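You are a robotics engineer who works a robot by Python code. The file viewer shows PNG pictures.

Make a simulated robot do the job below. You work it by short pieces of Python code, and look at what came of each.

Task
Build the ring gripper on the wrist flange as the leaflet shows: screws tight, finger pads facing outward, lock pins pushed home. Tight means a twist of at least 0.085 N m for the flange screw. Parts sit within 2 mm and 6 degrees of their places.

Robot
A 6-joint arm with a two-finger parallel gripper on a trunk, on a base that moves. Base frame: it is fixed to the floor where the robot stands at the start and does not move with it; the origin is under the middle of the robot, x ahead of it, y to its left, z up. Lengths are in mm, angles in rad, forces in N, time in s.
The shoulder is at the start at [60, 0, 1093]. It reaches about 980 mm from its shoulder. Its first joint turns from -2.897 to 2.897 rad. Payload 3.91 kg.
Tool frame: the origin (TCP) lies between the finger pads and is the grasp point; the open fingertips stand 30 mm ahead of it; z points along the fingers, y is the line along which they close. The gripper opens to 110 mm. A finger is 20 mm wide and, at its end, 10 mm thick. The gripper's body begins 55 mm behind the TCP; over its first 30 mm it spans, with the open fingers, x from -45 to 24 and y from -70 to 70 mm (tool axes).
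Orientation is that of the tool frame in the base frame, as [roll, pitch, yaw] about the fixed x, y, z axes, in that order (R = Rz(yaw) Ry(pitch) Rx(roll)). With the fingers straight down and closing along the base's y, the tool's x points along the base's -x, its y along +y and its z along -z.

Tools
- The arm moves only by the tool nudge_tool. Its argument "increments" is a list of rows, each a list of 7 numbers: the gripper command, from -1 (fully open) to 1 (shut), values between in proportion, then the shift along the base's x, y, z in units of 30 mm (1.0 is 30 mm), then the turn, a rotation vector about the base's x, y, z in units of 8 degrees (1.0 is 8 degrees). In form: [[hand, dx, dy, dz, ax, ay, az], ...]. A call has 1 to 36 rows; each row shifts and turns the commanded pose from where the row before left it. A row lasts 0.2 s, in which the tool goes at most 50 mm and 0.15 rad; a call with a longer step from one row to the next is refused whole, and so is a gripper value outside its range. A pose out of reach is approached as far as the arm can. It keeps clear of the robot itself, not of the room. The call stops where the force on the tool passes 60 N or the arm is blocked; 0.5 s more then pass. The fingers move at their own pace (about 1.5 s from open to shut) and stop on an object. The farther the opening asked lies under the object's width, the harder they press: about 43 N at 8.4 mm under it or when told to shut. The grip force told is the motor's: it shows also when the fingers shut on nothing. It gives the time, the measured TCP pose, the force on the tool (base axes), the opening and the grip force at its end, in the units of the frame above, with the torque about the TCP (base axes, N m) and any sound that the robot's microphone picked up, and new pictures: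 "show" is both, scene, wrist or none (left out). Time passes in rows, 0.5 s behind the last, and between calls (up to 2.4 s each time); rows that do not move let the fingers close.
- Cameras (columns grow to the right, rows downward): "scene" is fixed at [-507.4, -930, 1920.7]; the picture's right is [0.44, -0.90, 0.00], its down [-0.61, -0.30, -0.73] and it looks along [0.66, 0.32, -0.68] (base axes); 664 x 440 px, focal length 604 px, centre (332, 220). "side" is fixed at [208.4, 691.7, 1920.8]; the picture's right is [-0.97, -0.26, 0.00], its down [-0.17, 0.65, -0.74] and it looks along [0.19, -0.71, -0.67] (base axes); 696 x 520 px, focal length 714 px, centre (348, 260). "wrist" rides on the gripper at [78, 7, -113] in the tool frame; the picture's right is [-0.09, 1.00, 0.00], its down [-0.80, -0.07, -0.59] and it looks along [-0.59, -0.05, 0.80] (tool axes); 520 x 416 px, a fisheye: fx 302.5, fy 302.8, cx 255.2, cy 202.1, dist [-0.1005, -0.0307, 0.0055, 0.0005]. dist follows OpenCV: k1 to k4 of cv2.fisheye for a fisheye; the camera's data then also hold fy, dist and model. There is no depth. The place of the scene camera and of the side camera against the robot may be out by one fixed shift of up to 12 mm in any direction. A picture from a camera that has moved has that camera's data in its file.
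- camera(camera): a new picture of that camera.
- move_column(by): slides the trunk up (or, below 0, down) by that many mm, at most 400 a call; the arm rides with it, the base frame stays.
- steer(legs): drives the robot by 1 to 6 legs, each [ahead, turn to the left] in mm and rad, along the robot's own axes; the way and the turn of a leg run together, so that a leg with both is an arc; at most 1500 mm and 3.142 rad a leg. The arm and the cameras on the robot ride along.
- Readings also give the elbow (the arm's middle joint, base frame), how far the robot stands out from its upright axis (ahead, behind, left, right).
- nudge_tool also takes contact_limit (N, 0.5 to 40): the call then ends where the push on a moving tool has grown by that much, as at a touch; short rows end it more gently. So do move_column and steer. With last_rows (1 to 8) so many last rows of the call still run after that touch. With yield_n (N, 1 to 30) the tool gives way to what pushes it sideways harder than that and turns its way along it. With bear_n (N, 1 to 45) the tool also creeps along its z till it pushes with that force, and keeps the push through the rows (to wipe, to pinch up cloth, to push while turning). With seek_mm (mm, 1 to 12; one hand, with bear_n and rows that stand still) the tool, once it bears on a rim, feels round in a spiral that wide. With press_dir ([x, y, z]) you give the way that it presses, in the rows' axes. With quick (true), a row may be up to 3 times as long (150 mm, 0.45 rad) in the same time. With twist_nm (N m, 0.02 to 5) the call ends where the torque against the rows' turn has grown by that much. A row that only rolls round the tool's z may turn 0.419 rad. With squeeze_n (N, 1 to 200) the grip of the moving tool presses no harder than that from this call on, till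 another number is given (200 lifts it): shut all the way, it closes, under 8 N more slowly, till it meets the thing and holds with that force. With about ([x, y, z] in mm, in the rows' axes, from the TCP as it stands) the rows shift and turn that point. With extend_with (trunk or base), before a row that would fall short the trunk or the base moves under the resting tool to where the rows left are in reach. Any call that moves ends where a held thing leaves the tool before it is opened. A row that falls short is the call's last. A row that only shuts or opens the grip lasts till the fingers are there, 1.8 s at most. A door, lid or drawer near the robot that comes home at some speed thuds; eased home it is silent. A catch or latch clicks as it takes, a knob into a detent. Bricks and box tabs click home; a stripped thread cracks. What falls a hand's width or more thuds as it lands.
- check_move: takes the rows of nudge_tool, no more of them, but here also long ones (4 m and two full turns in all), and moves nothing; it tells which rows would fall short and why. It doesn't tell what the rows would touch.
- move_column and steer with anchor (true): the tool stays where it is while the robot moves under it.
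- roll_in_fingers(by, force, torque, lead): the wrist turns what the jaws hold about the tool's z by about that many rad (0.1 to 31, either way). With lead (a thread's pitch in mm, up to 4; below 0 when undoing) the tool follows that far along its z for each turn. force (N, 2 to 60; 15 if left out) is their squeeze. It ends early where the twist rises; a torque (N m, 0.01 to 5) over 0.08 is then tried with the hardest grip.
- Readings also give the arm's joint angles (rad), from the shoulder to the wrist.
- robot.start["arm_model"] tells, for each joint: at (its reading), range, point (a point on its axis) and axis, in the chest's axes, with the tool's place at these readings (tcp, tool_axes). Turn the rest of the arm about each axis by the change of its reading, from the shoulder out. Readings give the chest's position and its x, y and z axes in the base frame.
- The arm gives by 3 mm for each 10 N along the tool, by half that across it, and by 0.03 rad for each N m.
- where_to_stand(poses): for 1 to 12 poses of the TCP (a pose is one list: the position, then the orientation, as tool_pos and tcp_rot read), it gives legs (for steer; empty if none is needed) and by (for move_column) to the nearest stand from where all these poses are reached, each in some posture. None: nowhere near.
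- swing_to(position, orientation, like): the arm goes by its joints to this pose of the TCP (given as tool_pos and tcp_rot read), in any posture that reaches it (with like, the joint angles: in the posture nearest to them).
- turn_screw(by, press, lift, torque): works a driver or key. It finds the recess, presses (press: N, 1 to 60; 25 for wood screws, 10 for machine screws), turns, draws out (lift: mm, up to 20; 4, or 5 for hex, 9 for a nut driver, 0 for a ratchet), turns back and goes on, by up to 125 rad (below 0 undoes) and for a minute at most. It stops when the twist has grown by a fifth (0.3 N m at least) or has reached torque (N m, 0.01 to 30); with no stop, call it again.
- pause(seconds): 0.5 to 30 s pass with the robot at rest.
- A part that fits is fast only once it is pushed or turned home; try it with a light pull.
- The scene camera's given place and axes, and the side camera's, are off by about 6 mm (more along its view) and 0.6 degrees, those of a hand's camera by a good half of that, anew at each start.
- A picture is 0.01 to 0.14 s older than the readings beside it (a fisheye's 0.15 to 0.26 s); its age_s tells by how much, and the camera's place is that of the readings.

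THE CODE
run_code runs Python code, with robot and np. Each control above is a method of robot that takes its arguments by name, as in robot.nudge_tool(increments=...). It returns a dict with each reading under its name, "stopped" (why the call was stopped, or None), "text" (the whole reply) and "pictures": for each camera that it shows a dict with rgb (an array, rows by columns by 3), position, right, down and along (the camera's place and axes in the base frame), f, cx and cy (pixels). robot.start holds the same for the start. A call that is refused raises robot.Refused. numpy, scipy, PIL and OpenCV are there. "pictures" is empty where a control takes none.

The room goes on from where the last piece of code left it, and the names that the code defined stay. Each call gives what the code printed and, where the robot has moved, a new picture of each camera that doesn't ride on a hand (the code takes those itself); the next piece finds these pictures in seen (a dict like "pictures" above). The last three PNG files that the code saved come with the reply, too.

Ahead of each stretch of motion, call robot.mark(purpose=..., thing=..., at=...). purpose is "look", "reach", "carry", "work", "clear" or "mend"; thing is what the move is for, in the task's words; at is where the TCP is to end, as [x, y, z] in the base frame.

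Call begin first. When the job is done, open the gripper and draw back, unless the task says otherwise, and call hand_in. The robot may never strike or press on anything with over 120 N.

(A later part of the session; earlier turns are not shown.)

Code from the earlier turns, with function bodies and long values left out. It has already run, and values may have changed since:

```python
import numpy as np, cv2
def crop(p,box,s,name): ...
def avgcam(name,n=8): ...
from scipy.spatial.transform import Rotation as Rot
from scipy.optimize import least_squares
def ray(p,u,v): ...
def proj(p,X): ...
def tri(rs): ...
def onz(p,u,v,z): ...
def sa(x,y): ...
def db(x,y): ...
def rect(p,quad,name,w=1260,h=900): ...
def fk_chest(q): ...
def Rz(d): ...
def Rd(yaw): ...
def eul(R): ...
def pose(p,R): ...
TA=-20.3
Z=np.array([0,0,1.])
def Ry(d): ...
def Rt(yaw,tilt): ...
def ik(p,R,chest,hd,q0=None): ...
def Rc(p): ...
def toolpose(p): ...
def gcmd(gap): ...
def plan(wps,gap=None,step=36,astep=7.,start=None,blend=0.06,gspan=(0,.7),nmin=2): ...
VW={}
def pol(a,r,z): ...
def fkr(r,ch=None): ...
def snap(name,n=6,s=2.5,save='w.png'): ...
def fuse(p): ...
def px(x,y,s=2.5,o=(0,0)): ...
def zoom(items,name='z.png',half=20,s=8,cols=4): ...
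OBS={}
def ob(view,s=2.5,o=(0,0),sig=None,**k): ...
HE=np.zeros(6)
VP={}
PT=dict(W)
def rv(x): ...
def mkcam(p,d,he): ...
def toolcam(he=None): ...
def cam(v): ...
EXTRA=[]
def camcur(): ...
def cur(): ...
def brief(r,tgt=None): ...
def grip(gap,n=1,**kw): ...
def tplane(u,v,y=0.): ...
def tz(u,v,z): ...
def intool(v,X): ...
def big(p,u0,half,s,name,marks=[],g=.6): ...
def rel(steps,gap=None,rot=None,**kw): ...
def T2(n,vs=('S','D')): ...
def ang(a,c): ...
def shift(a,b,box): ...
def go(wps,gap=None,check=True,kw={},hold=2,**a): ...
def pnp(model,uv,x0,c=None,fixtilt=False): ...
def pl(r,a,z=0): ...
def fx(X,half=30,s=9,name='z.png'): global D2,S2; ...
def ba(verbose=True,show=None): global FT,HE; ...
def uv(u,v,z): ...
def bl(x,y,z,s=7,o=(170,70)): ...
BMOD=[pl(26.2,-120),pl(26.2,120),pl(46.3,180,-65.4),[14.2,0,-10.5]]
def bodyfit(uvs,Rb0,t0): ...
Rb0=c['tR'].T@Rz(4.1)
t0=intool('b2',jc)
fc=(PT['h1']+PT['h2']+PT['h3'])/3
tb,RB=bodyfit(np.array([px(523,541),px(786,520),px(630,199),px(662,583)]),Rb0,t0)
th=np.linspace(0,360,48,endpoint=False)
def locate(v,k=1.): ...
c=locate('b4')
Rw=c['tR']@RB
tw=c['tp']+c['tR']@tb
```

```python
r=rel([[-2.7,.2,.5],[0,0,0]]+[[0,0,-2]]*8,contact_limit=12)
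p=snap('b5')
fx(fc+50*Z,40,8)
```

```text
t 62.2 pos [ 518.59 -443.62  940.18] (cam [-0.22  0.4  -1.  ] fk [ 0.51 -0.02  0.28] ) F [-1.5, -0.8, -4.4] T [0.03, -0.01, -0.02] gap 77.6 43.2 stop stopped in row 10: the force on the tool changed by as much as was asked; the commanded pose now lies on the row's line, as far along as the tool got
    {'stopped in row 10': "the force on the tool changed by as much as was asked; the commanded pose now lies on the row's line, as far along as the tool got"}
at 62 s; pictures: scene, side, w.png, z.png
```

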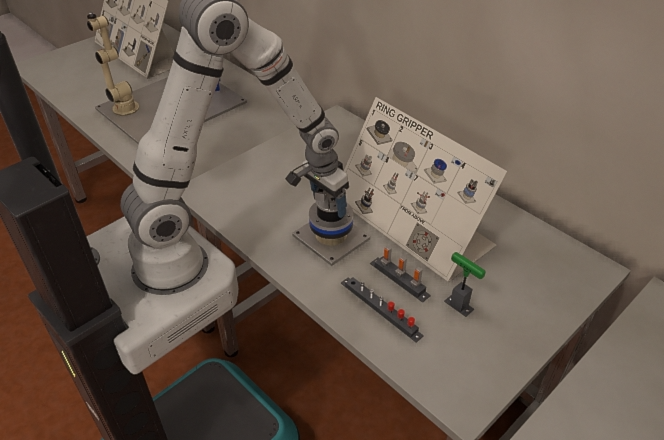

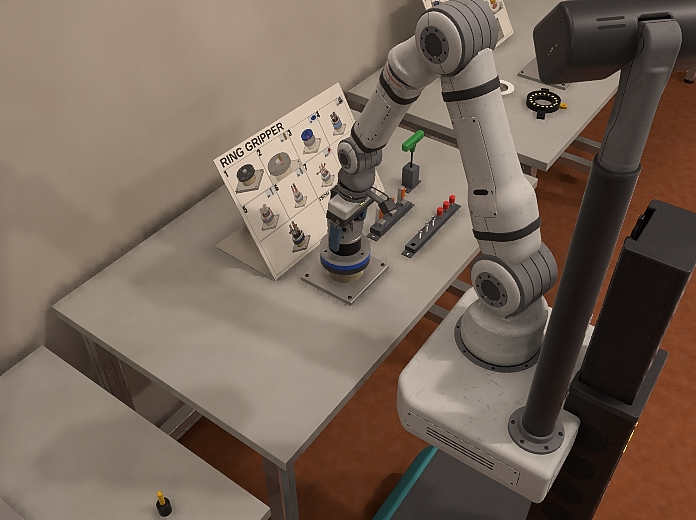

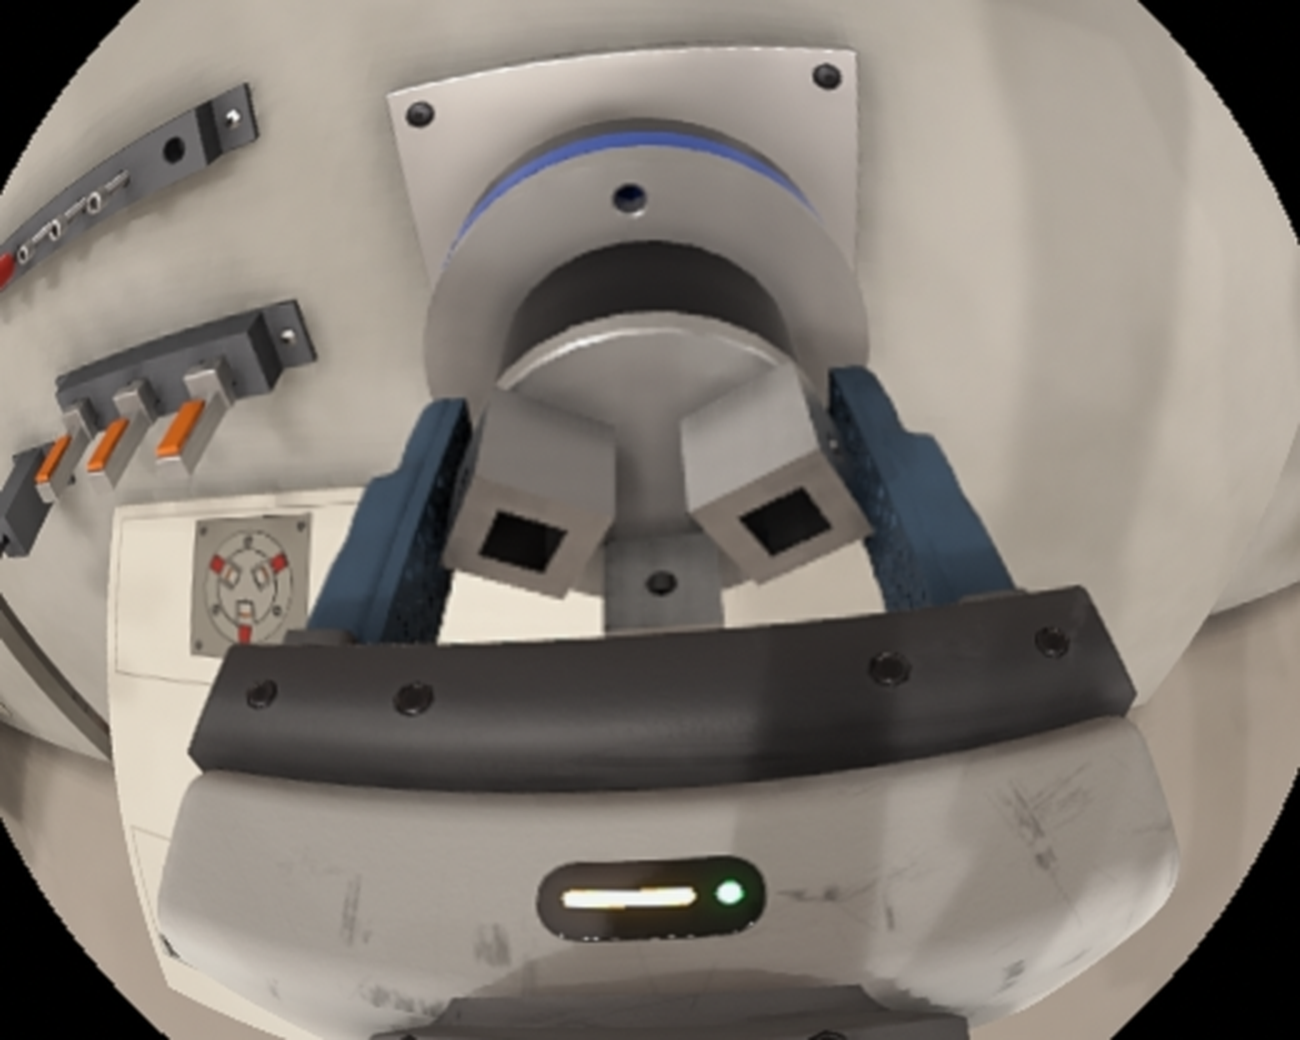

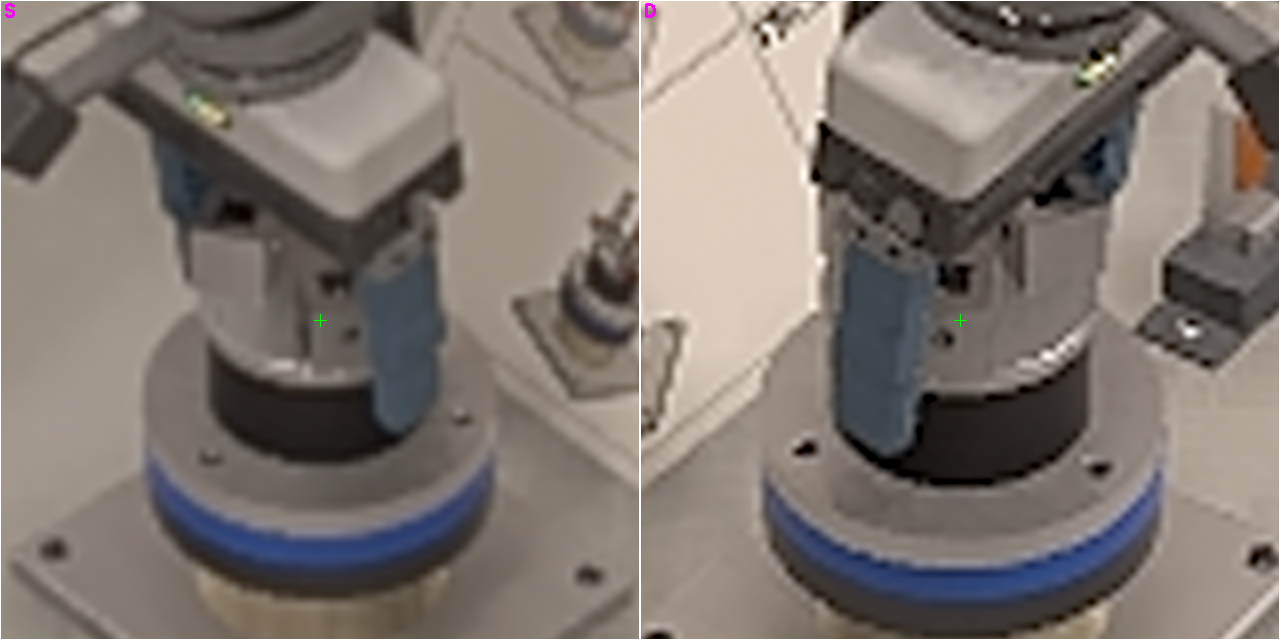

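```python
ob('b5',b1=(826,76),b2=(420,114),r1=(233,118),r2=(288,337),s1=(94,203),s2=(55,230),BR=(203,531),BL=(302,526),TR=(198,646),leafBR=(115,508))
c=locate('b5')
Rw=c['tR']@RB;tw=c['tp']+c['tR']@tb
print('top',tw,'bottom centre',tw+Rw@[0,0,-76]-fc,'hole',tw+Rw@BMOD[2]-PT['h1'],'rot',Rot.from_matrix(Rw).as_euler('xyz',degrees=True))
big(VW['b5'],np.array([252,79]),14,30,'a.png',proj(c,[PT['h1']+pl(3.7,a,12) for a in th[::3]]),g=.5)
# zoom on a screw from the side
big(VW['b3'],np.array([48,72]),36,14,'b.png')
big(VW['b3'],np.array([66,160]),45,12,'c.png',g=.8)
```

```text
locate b5 [ 0.44  0.01 -0.17  0.11  0.02  0.11] {'b1': 0.3, 'b2': 0.2, 'r1': 0.5, 'r2': 0.1, 's1': 0.3, 's2': 0.2, 'BR': 0.3, 'BL': 0.2, 'TR': 0.4, 'leafBR': 0.1}
top [ 526.68 -446.41  953.15] bottom centre [-0.14  0.6  11.64] hole [-0.01  0.64 22.86] rot [ -0.14   0.77 -21.02]
at 62 s; pictures: a.png, b.png, c.png
```

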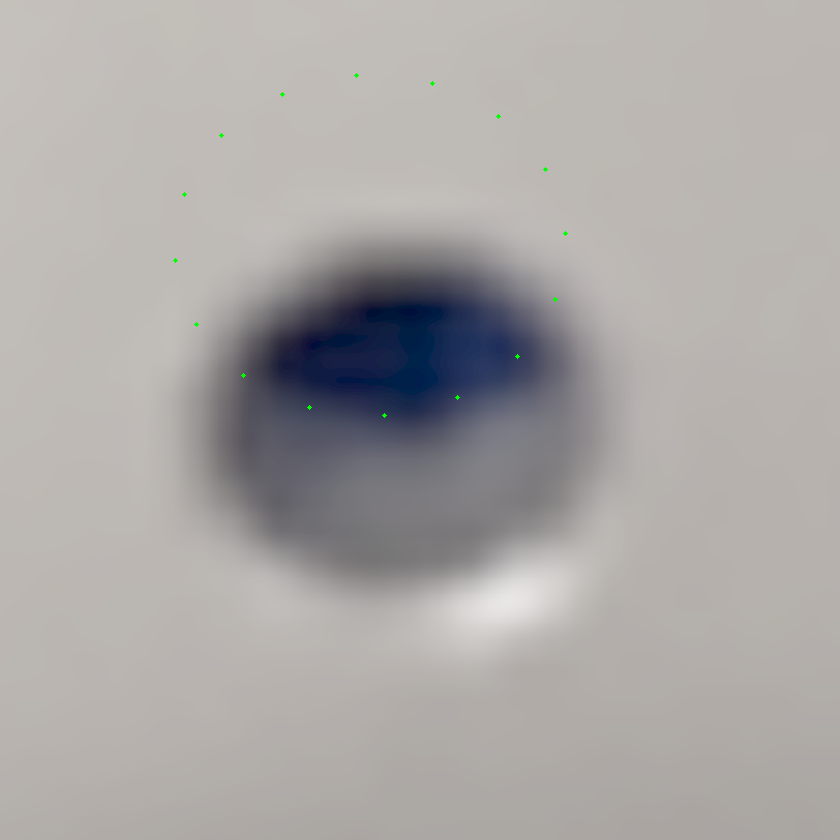

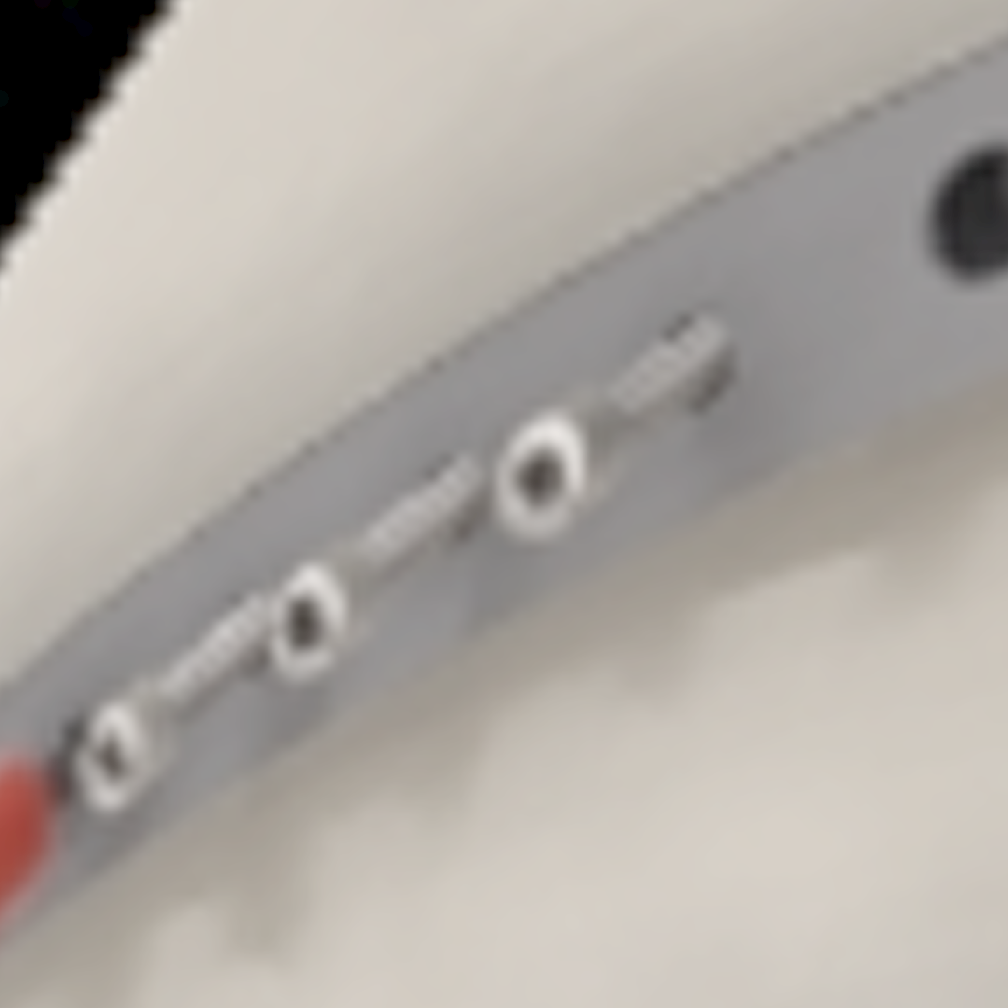

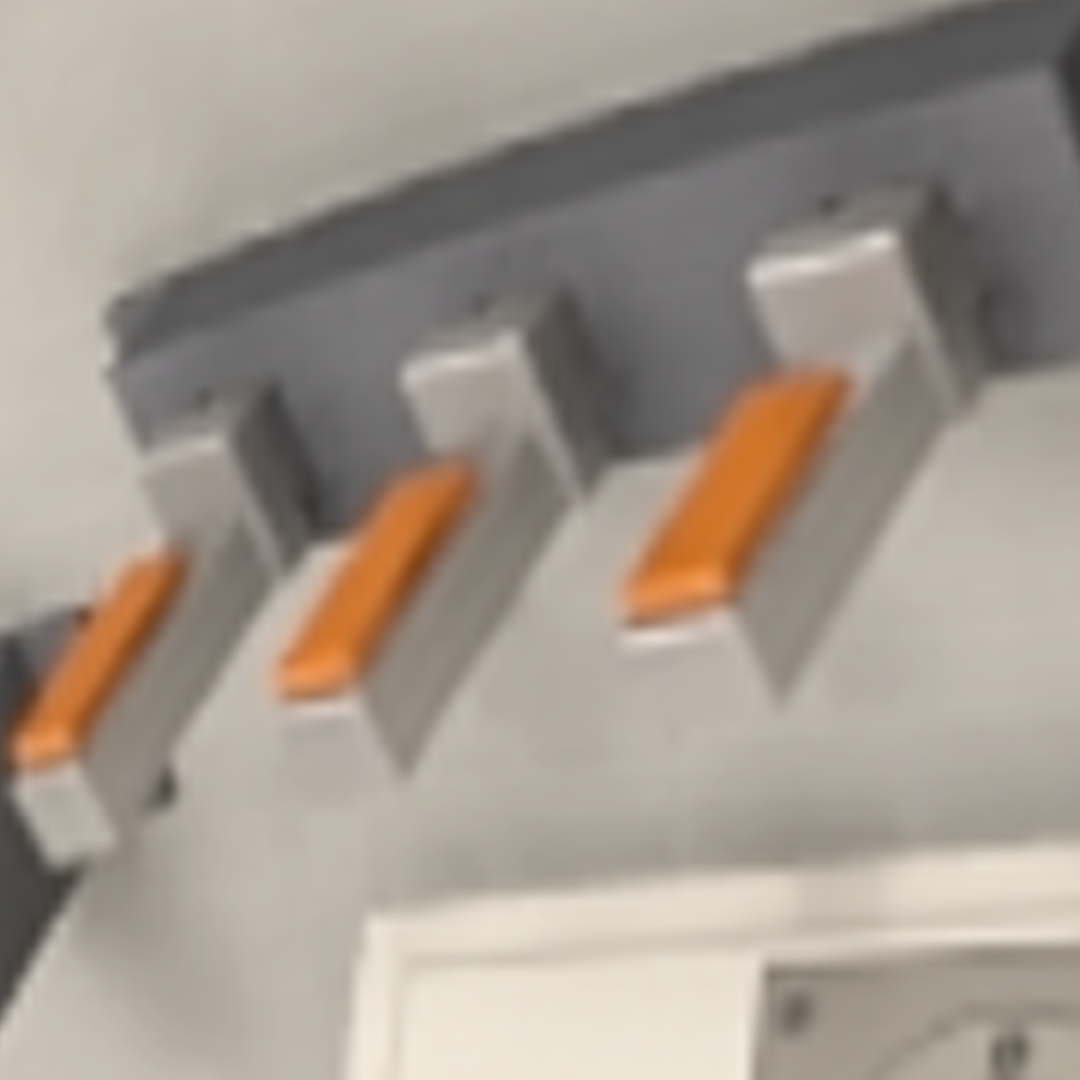

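```python
robot.mark(purpose='clear',thing='gripper body',at=[512,-446,1000])
r=grip(92)
p0,_=cur()
Rs=Rd(TA-90);OFF=np.array([-4.,0,0])
tg=PT['s1']-Rs@OFF;tg[2]=885
robot.mark(purpose='reach',thing='flange screw',at=[tg[0],tg[1],861])
r=go([(p0+[-3,1,65],None),(np.array([440,-535,985]),Rt(-75,3)),(tg+[0,0,25],Rs),(tg,Rs)],gap=22,gspan=(.3,.9),astep=8)
p=snap('s1a')
fx(fc+50*Z,40,8)
```

```text
t 62.9 pos [ 518.29 -442.81  940.35] (cam [-0.49 -0.08 -0.78] fk [ 0.18 -0.14  0.04] ) F [0.2, -0.1, -0.4] T [0.01, 0.03, 0.02] gap 91.6 0.0 stop None
    {'mean force': [-0.44, -0.42, -1.25]}
t 66.6 pos [ 385.23 -592.22  884.16] (cam [0.75 0.73 0.34] fk [-0.82  0.05 -0.08] ) F [-0.1, -1.0, -0.6] T [0.0, -0.02, 0.01] gap 22.1 0.0 stop None
   err [ 1.09  0.81 -0.84] [ 0.03  0.19 -0.37] q [0.702, 0.552, 0.0, 2.178, -0.005, 0.414, 0.894] chest [114.5, -205.5, 1092.1]
    {'mean force': [0.19, 0.13, -0.05]}
at 67 s; pictures: scene, side, w.png, z.png
```

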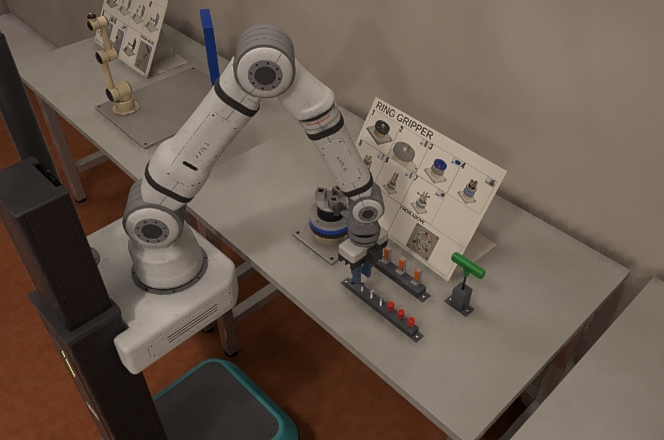

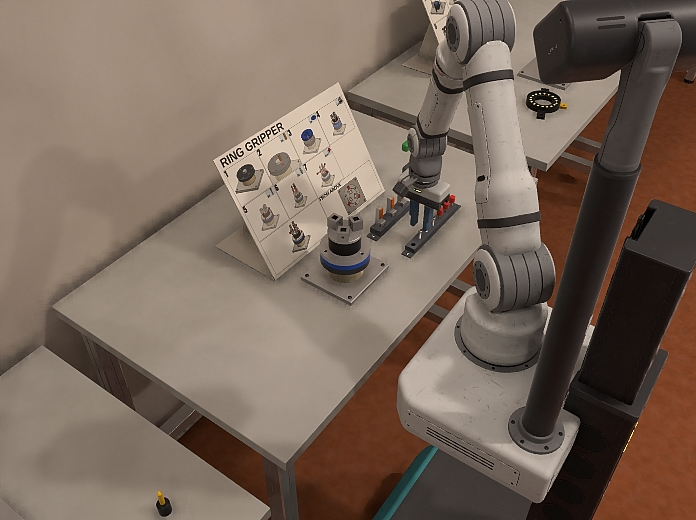

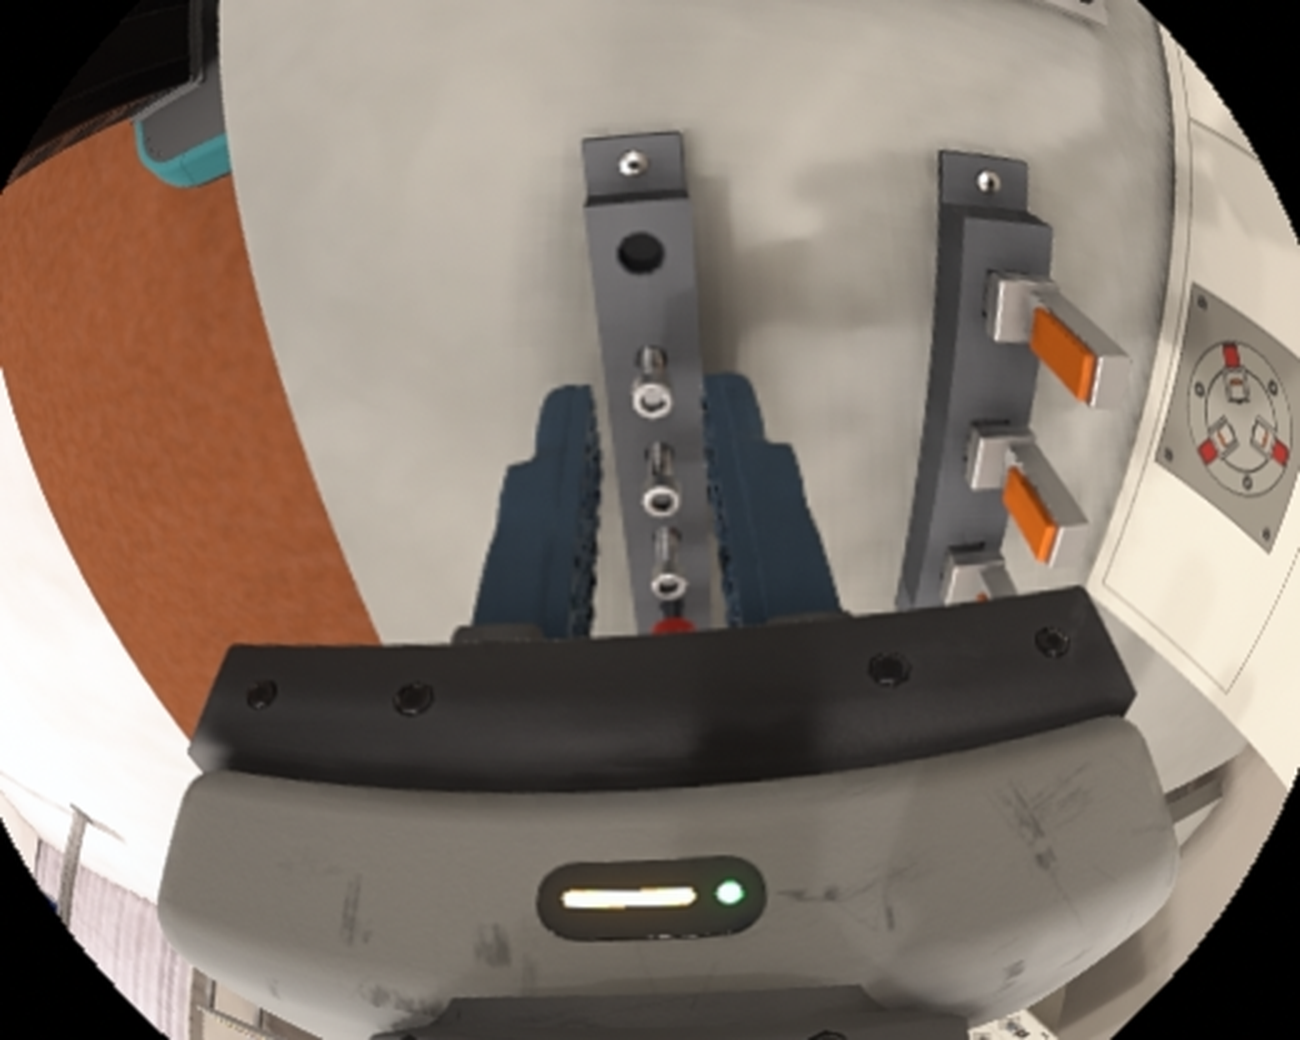

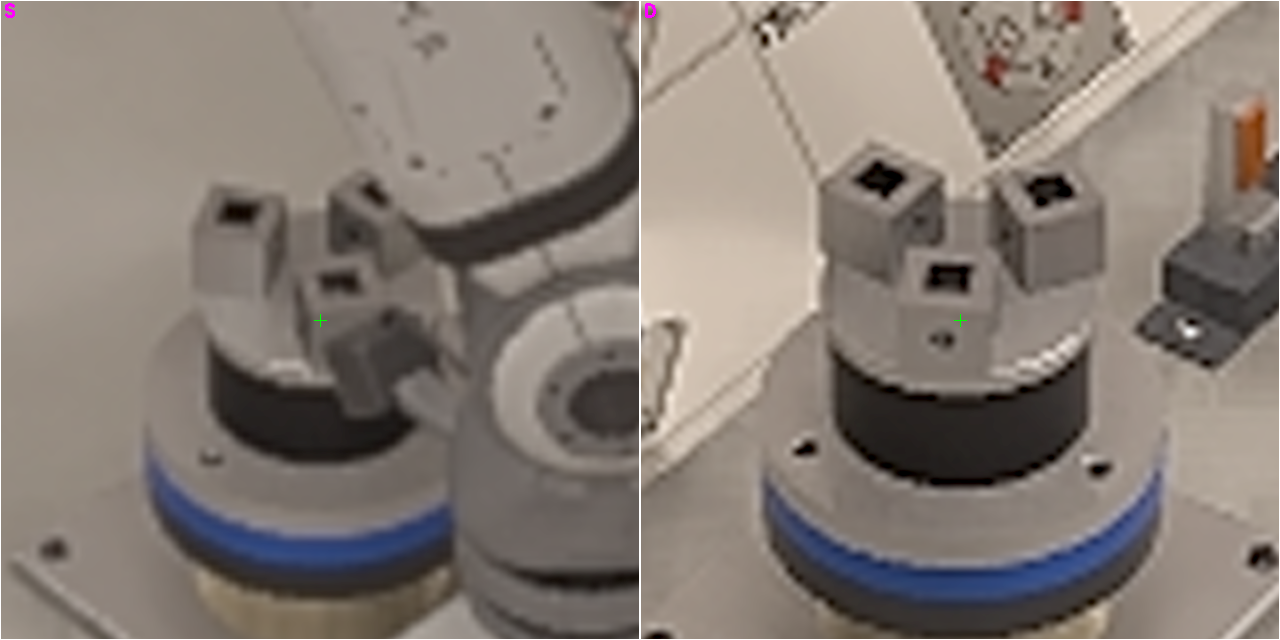

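```python
ob('s1a',s1=(652,400),s2=(661,501),s3=(668.5,585),r1=(633,163),r2=(989,182),BL=(1202,302),BR=(1168,455),TR=(1266,534),mb=(1191,119))
ba(['boss','s1','s2','s3','keyhole','h1','h2','h3','p1','p2','p3'],show=['s1a'])
fc=(PT['h1']+PT['h2']+PT['h3'])/3
t=intool('s1a',PT['s1']);print(t)
c=cam('s1a');d=c['tR']@(t-[-4,0,23.3]);print(d)
assert np.abs(d[:2]).max()<4
r=rel([d*[1,1,.3],d*[0,0,.45],d*[0,0,.25],[0,0,0]])
r=grip(0)
p=snap('s1b',save=None);crop(p,(190,90,330,230),7,'a.png')
```

```text
a4 [ 0.17  0.38 -0.05 -0.01 -0.03 -0.09] rms 0.38 [('BR', [-1.0, -0.3])]
s1a [-0.61  0.04 -0.27 -0.    0.05  0.08] rms 0.25 []
HE [ 4.15 -1.87 -0.45 -0.14 -0.22  0.33] [0.41 0.3  0.48 0.08 0.09 0.09] FT [ 8.96  1.02 29.29] cost 79.74566522897399
boss [ 525.88 -446.77  871.86] [0.34 0.35 0.7 ]
h1 [ 482.75 -430.3   865.61] [0.32 0.37 0.36]
h2 [ 533.19 -492.36  865.62] [0.37 0.34 0.37]
h3 [ 561.73 -417.65  865.62] [0.42 0.44 0.38]
keyhole [ 449.99 -815.33  859.62] [0.78 1.01 0.98]
p1 [ 351.47 -680.48  844.46] [0.85 0.87 1.14]
p2 [ 340.99 -708.94  844.7 ] [0.87 0.89 1.17]
p3 [ 330.57 -736.84  844.5 ] [0.89 0.91 1.2 ]
s1 [ 383.   -596.6   838.45] [0.37 0.36 0.6 ]
s2 [ 372.41 -624.87  838.45] [0.4  0.41 0.6 ]
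s3 [ 361.88 -652.62  838.46] [0.43 0.48 0.6 ]
[-4.65  0.22 45.44]
[ -0.11  -0.68 -22.14]
t 67.6 pos [ 383.56 -593.61  862.51] (cam [ 0.27 -0.02  0.09] fk [ 0.19 -0.09 -0.58] ) F [0.2, 0.9, 0.6] T [-0.01, 0.01, 0.02] gap 22.1 0.0 stop None
t 68.4 pos [ 383.49 -593.59  862.21] (cam [ 0.23 -0.01 -0.02] fk [ 0.26 -0.08 -0.38] ) F [-0.3, 1.0, 0.3] T [-0.01, -0.02, -0.04] gap 8.6 43.0 stop None
    {'mean force': [0.32, -0.13, 0.08]}
at 68 s; pictures: scene, side, a.png
```

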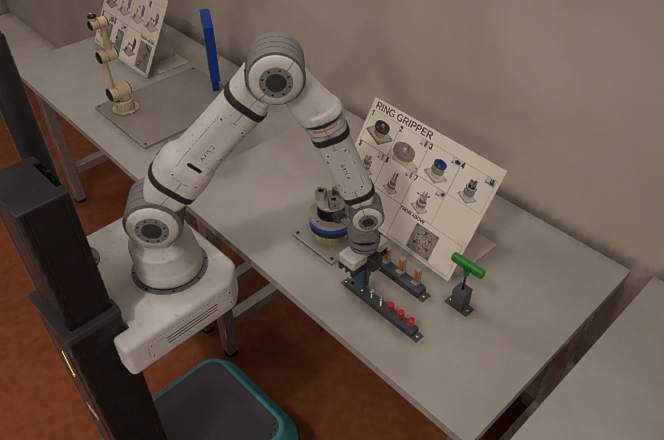

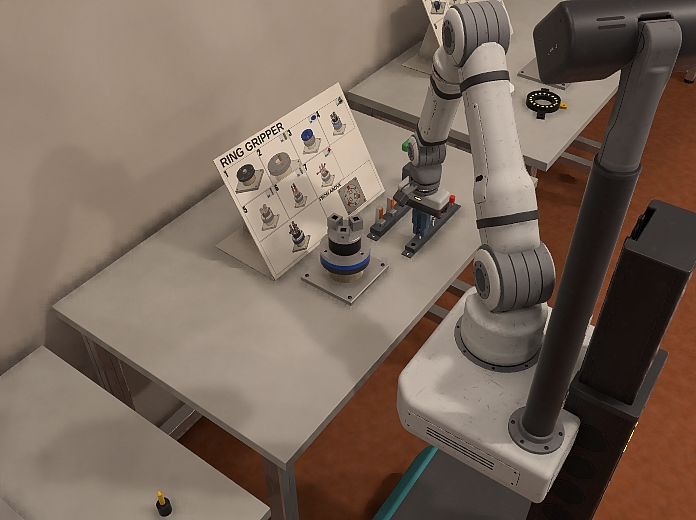

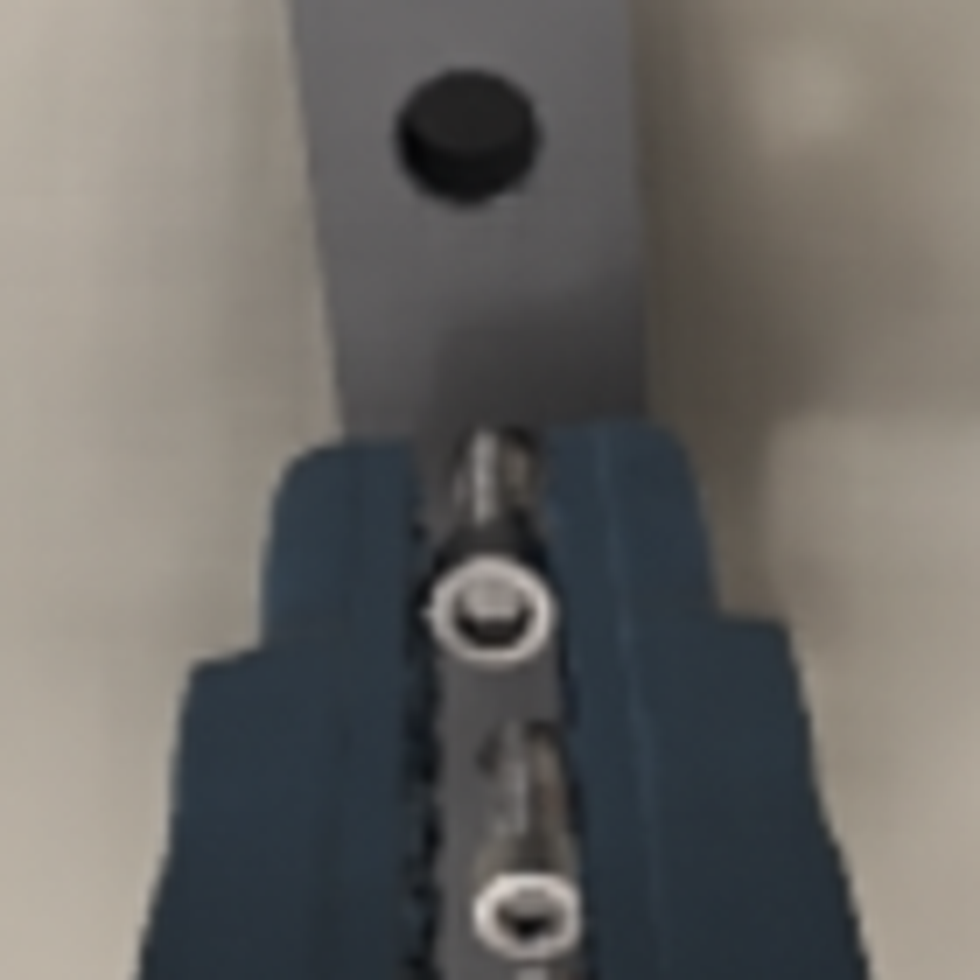

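```python
print('head',tz(*px(492,611,7,(190,90)),23.7))
Rs=Rd(39.1-180)
tg=PT['h3']-Rs@OFF;tg[2]=958
robot.mark(purpose='carry',thing='flange screw',at=[tg[0],tg[1],926])
p0,_=cur()
r=go([(p0+[0,0,35],None),(np.array([440,-530,1020]),Rd(-122)),(np.array([545,-430,1038]),Rd(-138)),(tg+[5,4,55],Rs),(tg,Rs)],step=30)
p=snap('s1c');crop(p,(190,90,330,230),7,'a.png')
fx(PT['h3']+45*Z,24,13)
```

```text
head [-3.26 -0.3  23.7 ]
t 72.1 pos [ 563.16 -415.94  959.38] (cam [ 0.24  0.64 -0.07] fk [-0.78 -0.28 -0.05] ) F [1.5, 1.3, 1.7] T [0.01, -0.02, -0.02] gap 8.6 43.2 stop None
   err [-1.67 -0.82  1.38] [-0.08 -0.01  0.33] q [0.112, 0.403, 0.0, 2.126, -0.003, 0.613, 2.004] chest [114.6, -205.4, 1092.1]
    {'mean force': [0.42, 0.72, 1.66]}
at 72 s; pictures: scene, side, w.png, a.png, z.png
```

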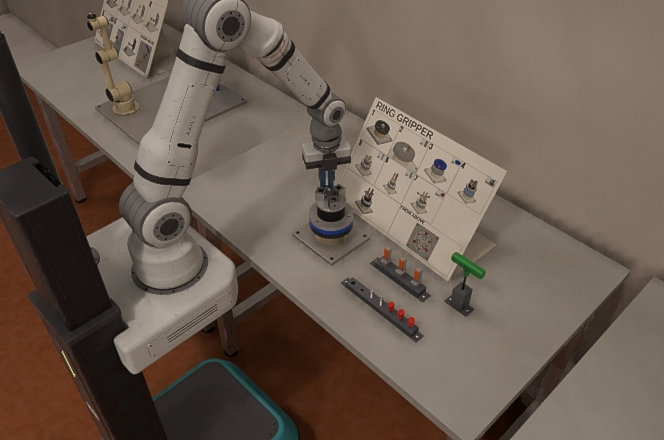

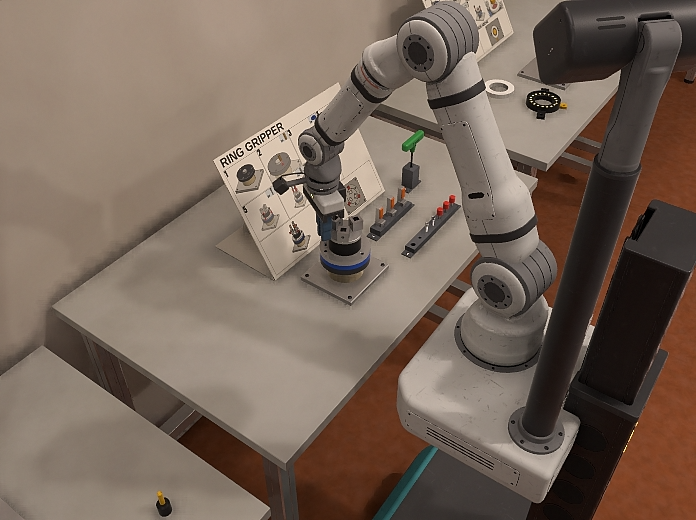

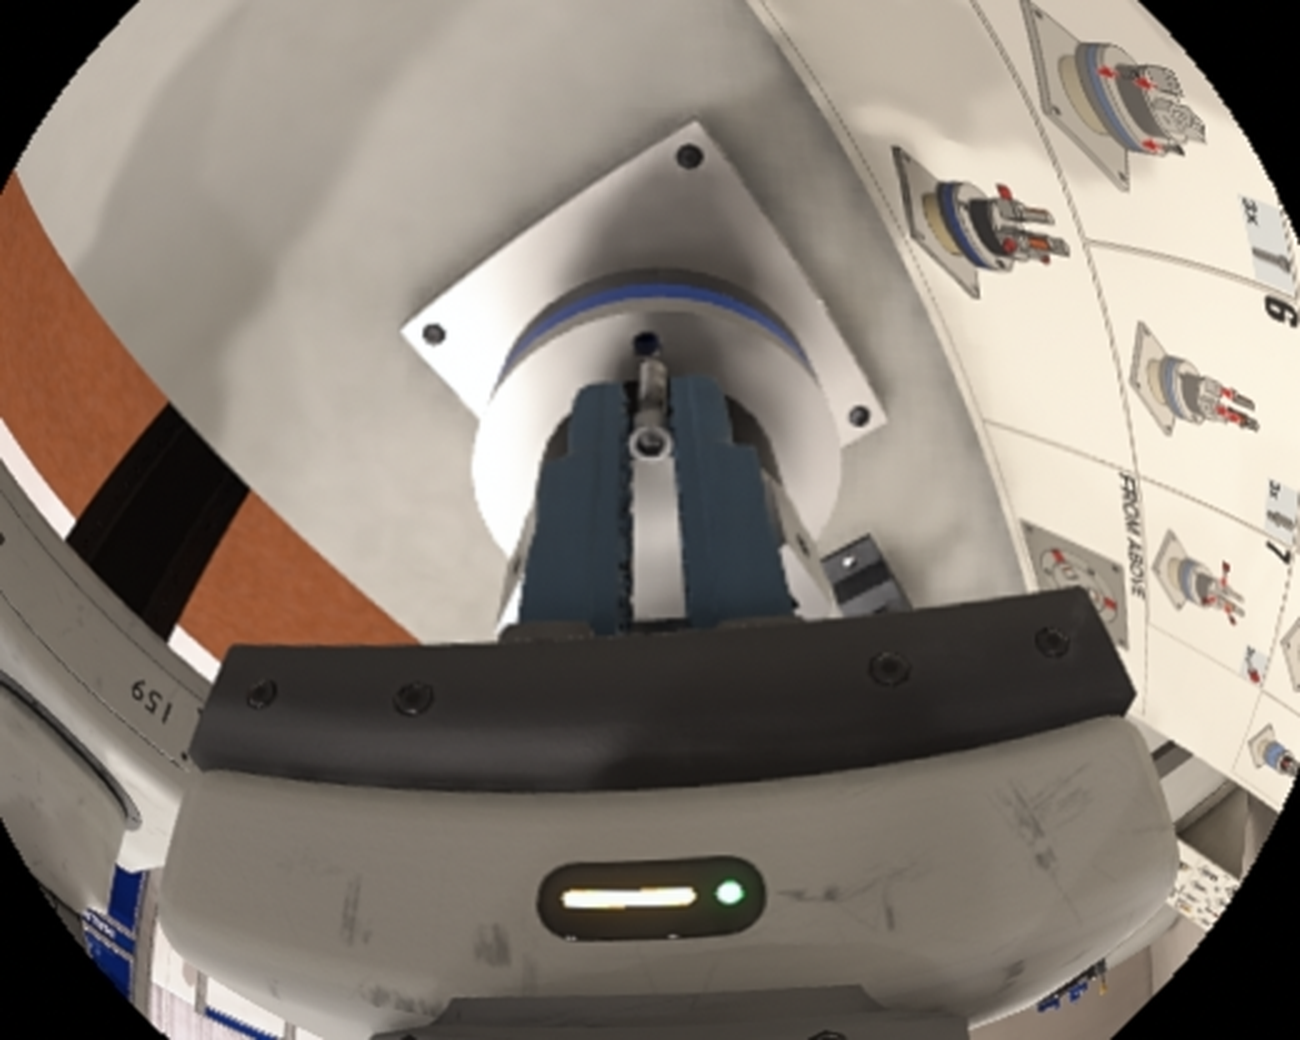

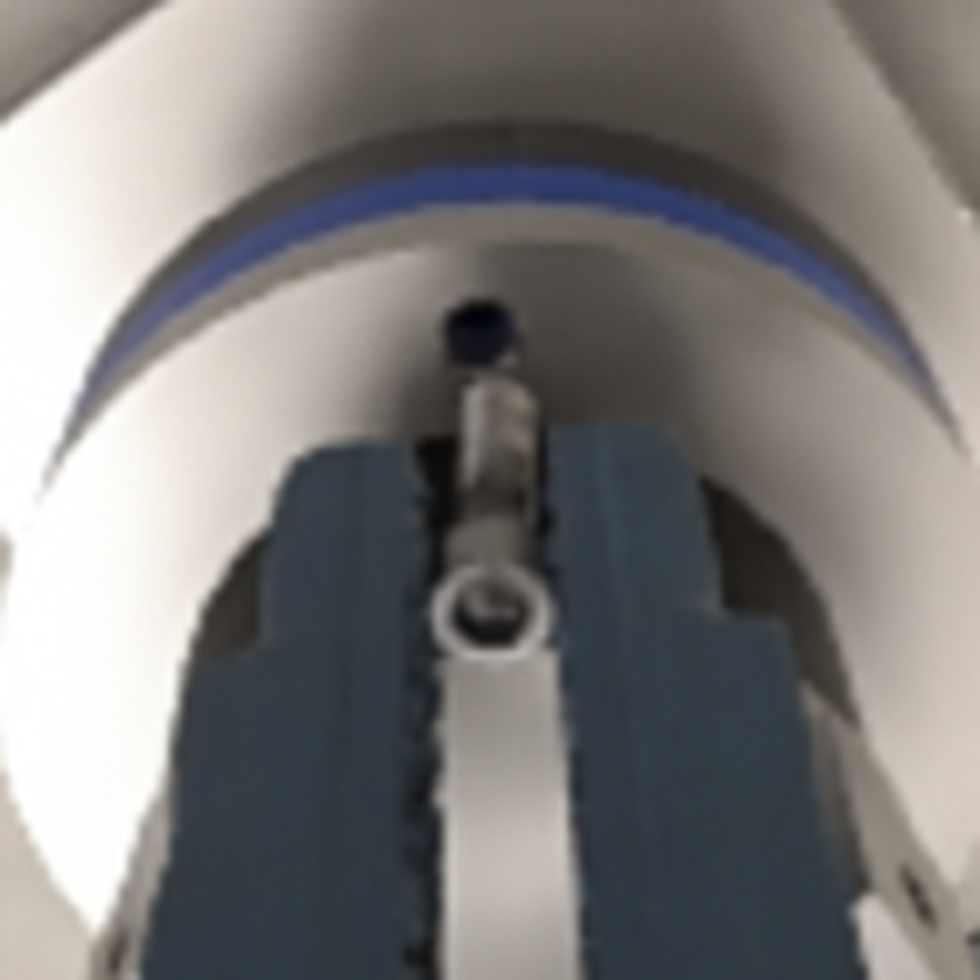

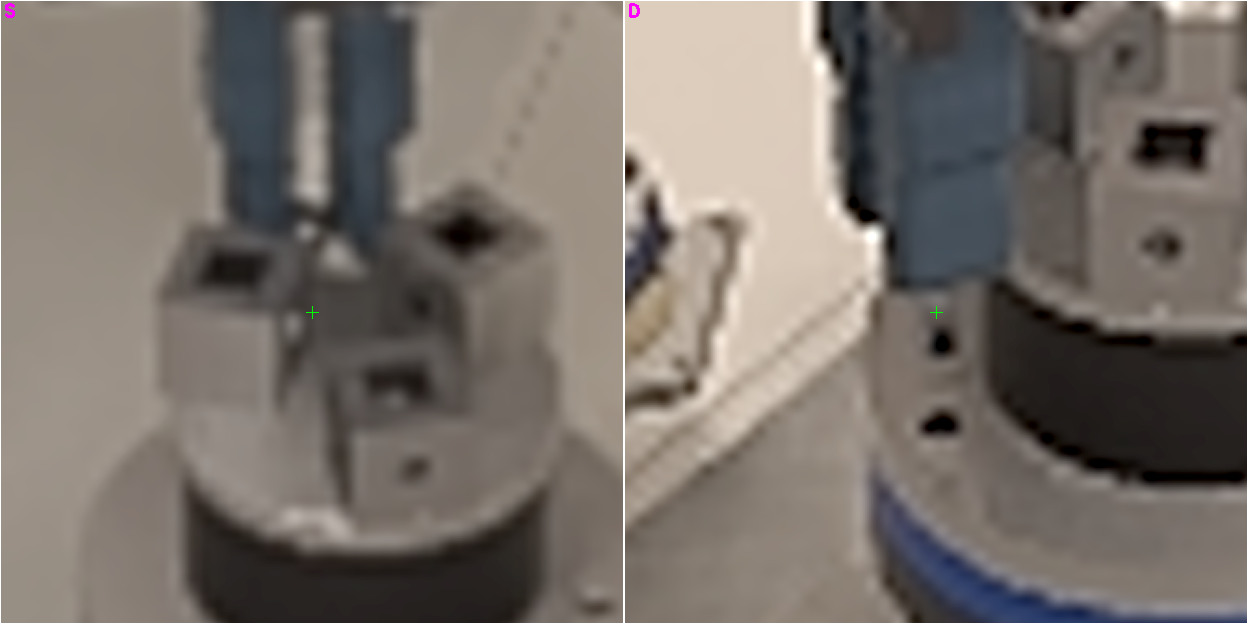

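```python
ob('s1c',b1=(433,334),b4=(690,156),b3=(859,415),r2=(849,562),mb=(984,421))
ob('s1c',7,(190,90),H3=(480,332))
ob('b5',H1=(630,199))
c0=proj(cam('D'),fc+50*Z)[0]
EXTRA.append(lambda P:np.array([P['b4'][2]-P['b2'][2]])/.1)
ba(['boss','h1','h2','h3','b4'],show=['s1c'])
c=cam('s1c');H=onz(c,*px(480,332,7,(190,90)),888);print('hole',H,intool('s1c',H),intool('s1c',PT['h3']+22.4*Z))
for z in (54,57,60,63): print('tip near edge',tz(*px(497,372,7,(190,90)),z))
print('s1b rack hole near edge',tz(*px(500,426,7,(190,90)),45.5),'dowel hole',onz(cam('s1b'),*px(469,137,7,(190,90)),816.5))
fW=big(VW['s1c'],np.array([260,160]),32,16,'b.png',proj(toolcam(),[[-3.3+3,0,z] for z in (30,40,50,55,60)]),g=.7)
```

```text
a4 [ 0.16  0.43 -0.03 -0.01 -0.03 -0.1 ] rms 0.39 [('BR', [-1.1, -0.3])]
s1c [ 0.25 -0.46 -0.04 -0.04 -0.01  0.07] rms 0.31 []
HE [ 4.21 -1.99 -0.52 -0.17 -0.23  0.29] [0.4  0.28 0.47 0.08 0.09 0.08] FT [ 8.96  1.03 29.29] cost 83.08090843742097
b4 [ 604.12 -408.13  811.3 ] [0.5  0.54 0.54]
boss [ 525.85 -446.67  871.9 ] [0.33 0.34 0.7 ]
h1 [ 482.7  -430.2   865.62] [0.31 0.36 0.36]
h2 [ 533.18 -492.27  865.63] [0.36 0.33 0.37]
h3 [ 561.7  -417.52  865.64] [0.41 0.43 0.38]
hole [ 562.12 -417.09  888.  ] [-1.36 -0.43 71.35] [-1.96 -0.37 71.31]
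tip near edge [ 2.47  1.19 54.  ]
tip near edge [ 1.04  1.12 57.  ]
tip near edge [-0.39  1.06 60.  ]
tip near edge [-1.82  0.99 63.  ]
s1b rack hole near edge [ 1.43  1.18 45.5 ] dowel hole [ 393.93 -568.03  816.5 ]
at 72 s; pictures: b.png
```

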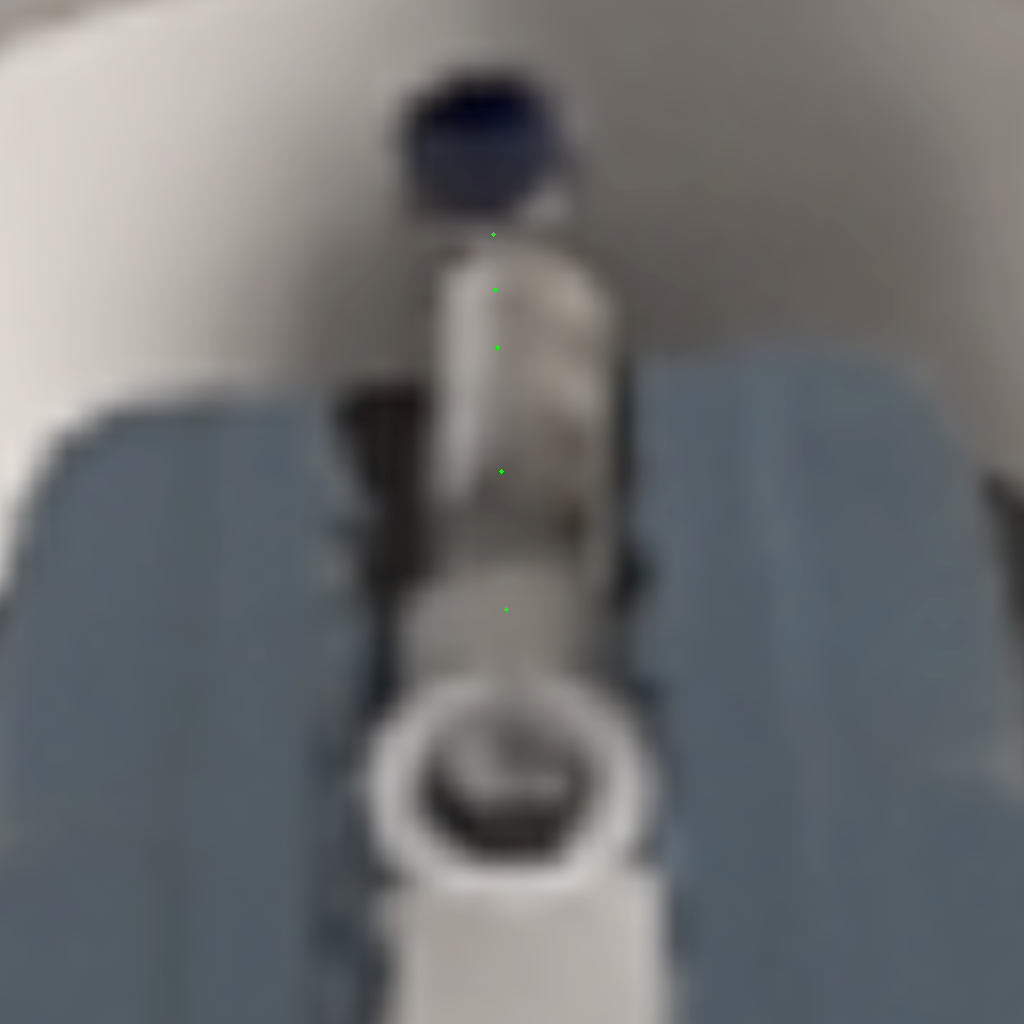

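```python
Rr=c['tR']
steps=[Rr@[1.9,-1.5,0]]+[Rr@[0,0,4]]*3+[Rr@[0,.12,3]]*9
r=rel(steps,contact_limit=6)
p=snap('s1d',save=None);crop(p,(190,90,330,230),7,'a.png')
```

```text
t 73.8 pos [ 565.91 -412.49  945.88] (cam [-0.03  0.59 -0.06] fk [-0.37 -0.28 -0.16] ) F [0.5, 0.5, 1.8] T [0.01, 0.03, 0.0] gap 8.6 43.0 stop stopped in row 6: the force on the tool changed by as much as was asked; the commanded pose now lies on the row's line, as far along as the tool got
    {'stopped in row 6': "the force on the tool changed by as much as was asked; the commanded pose now lies on the row's line, as far along as the tool got"}
at 74 s; pictures: scene, side, a.png
```

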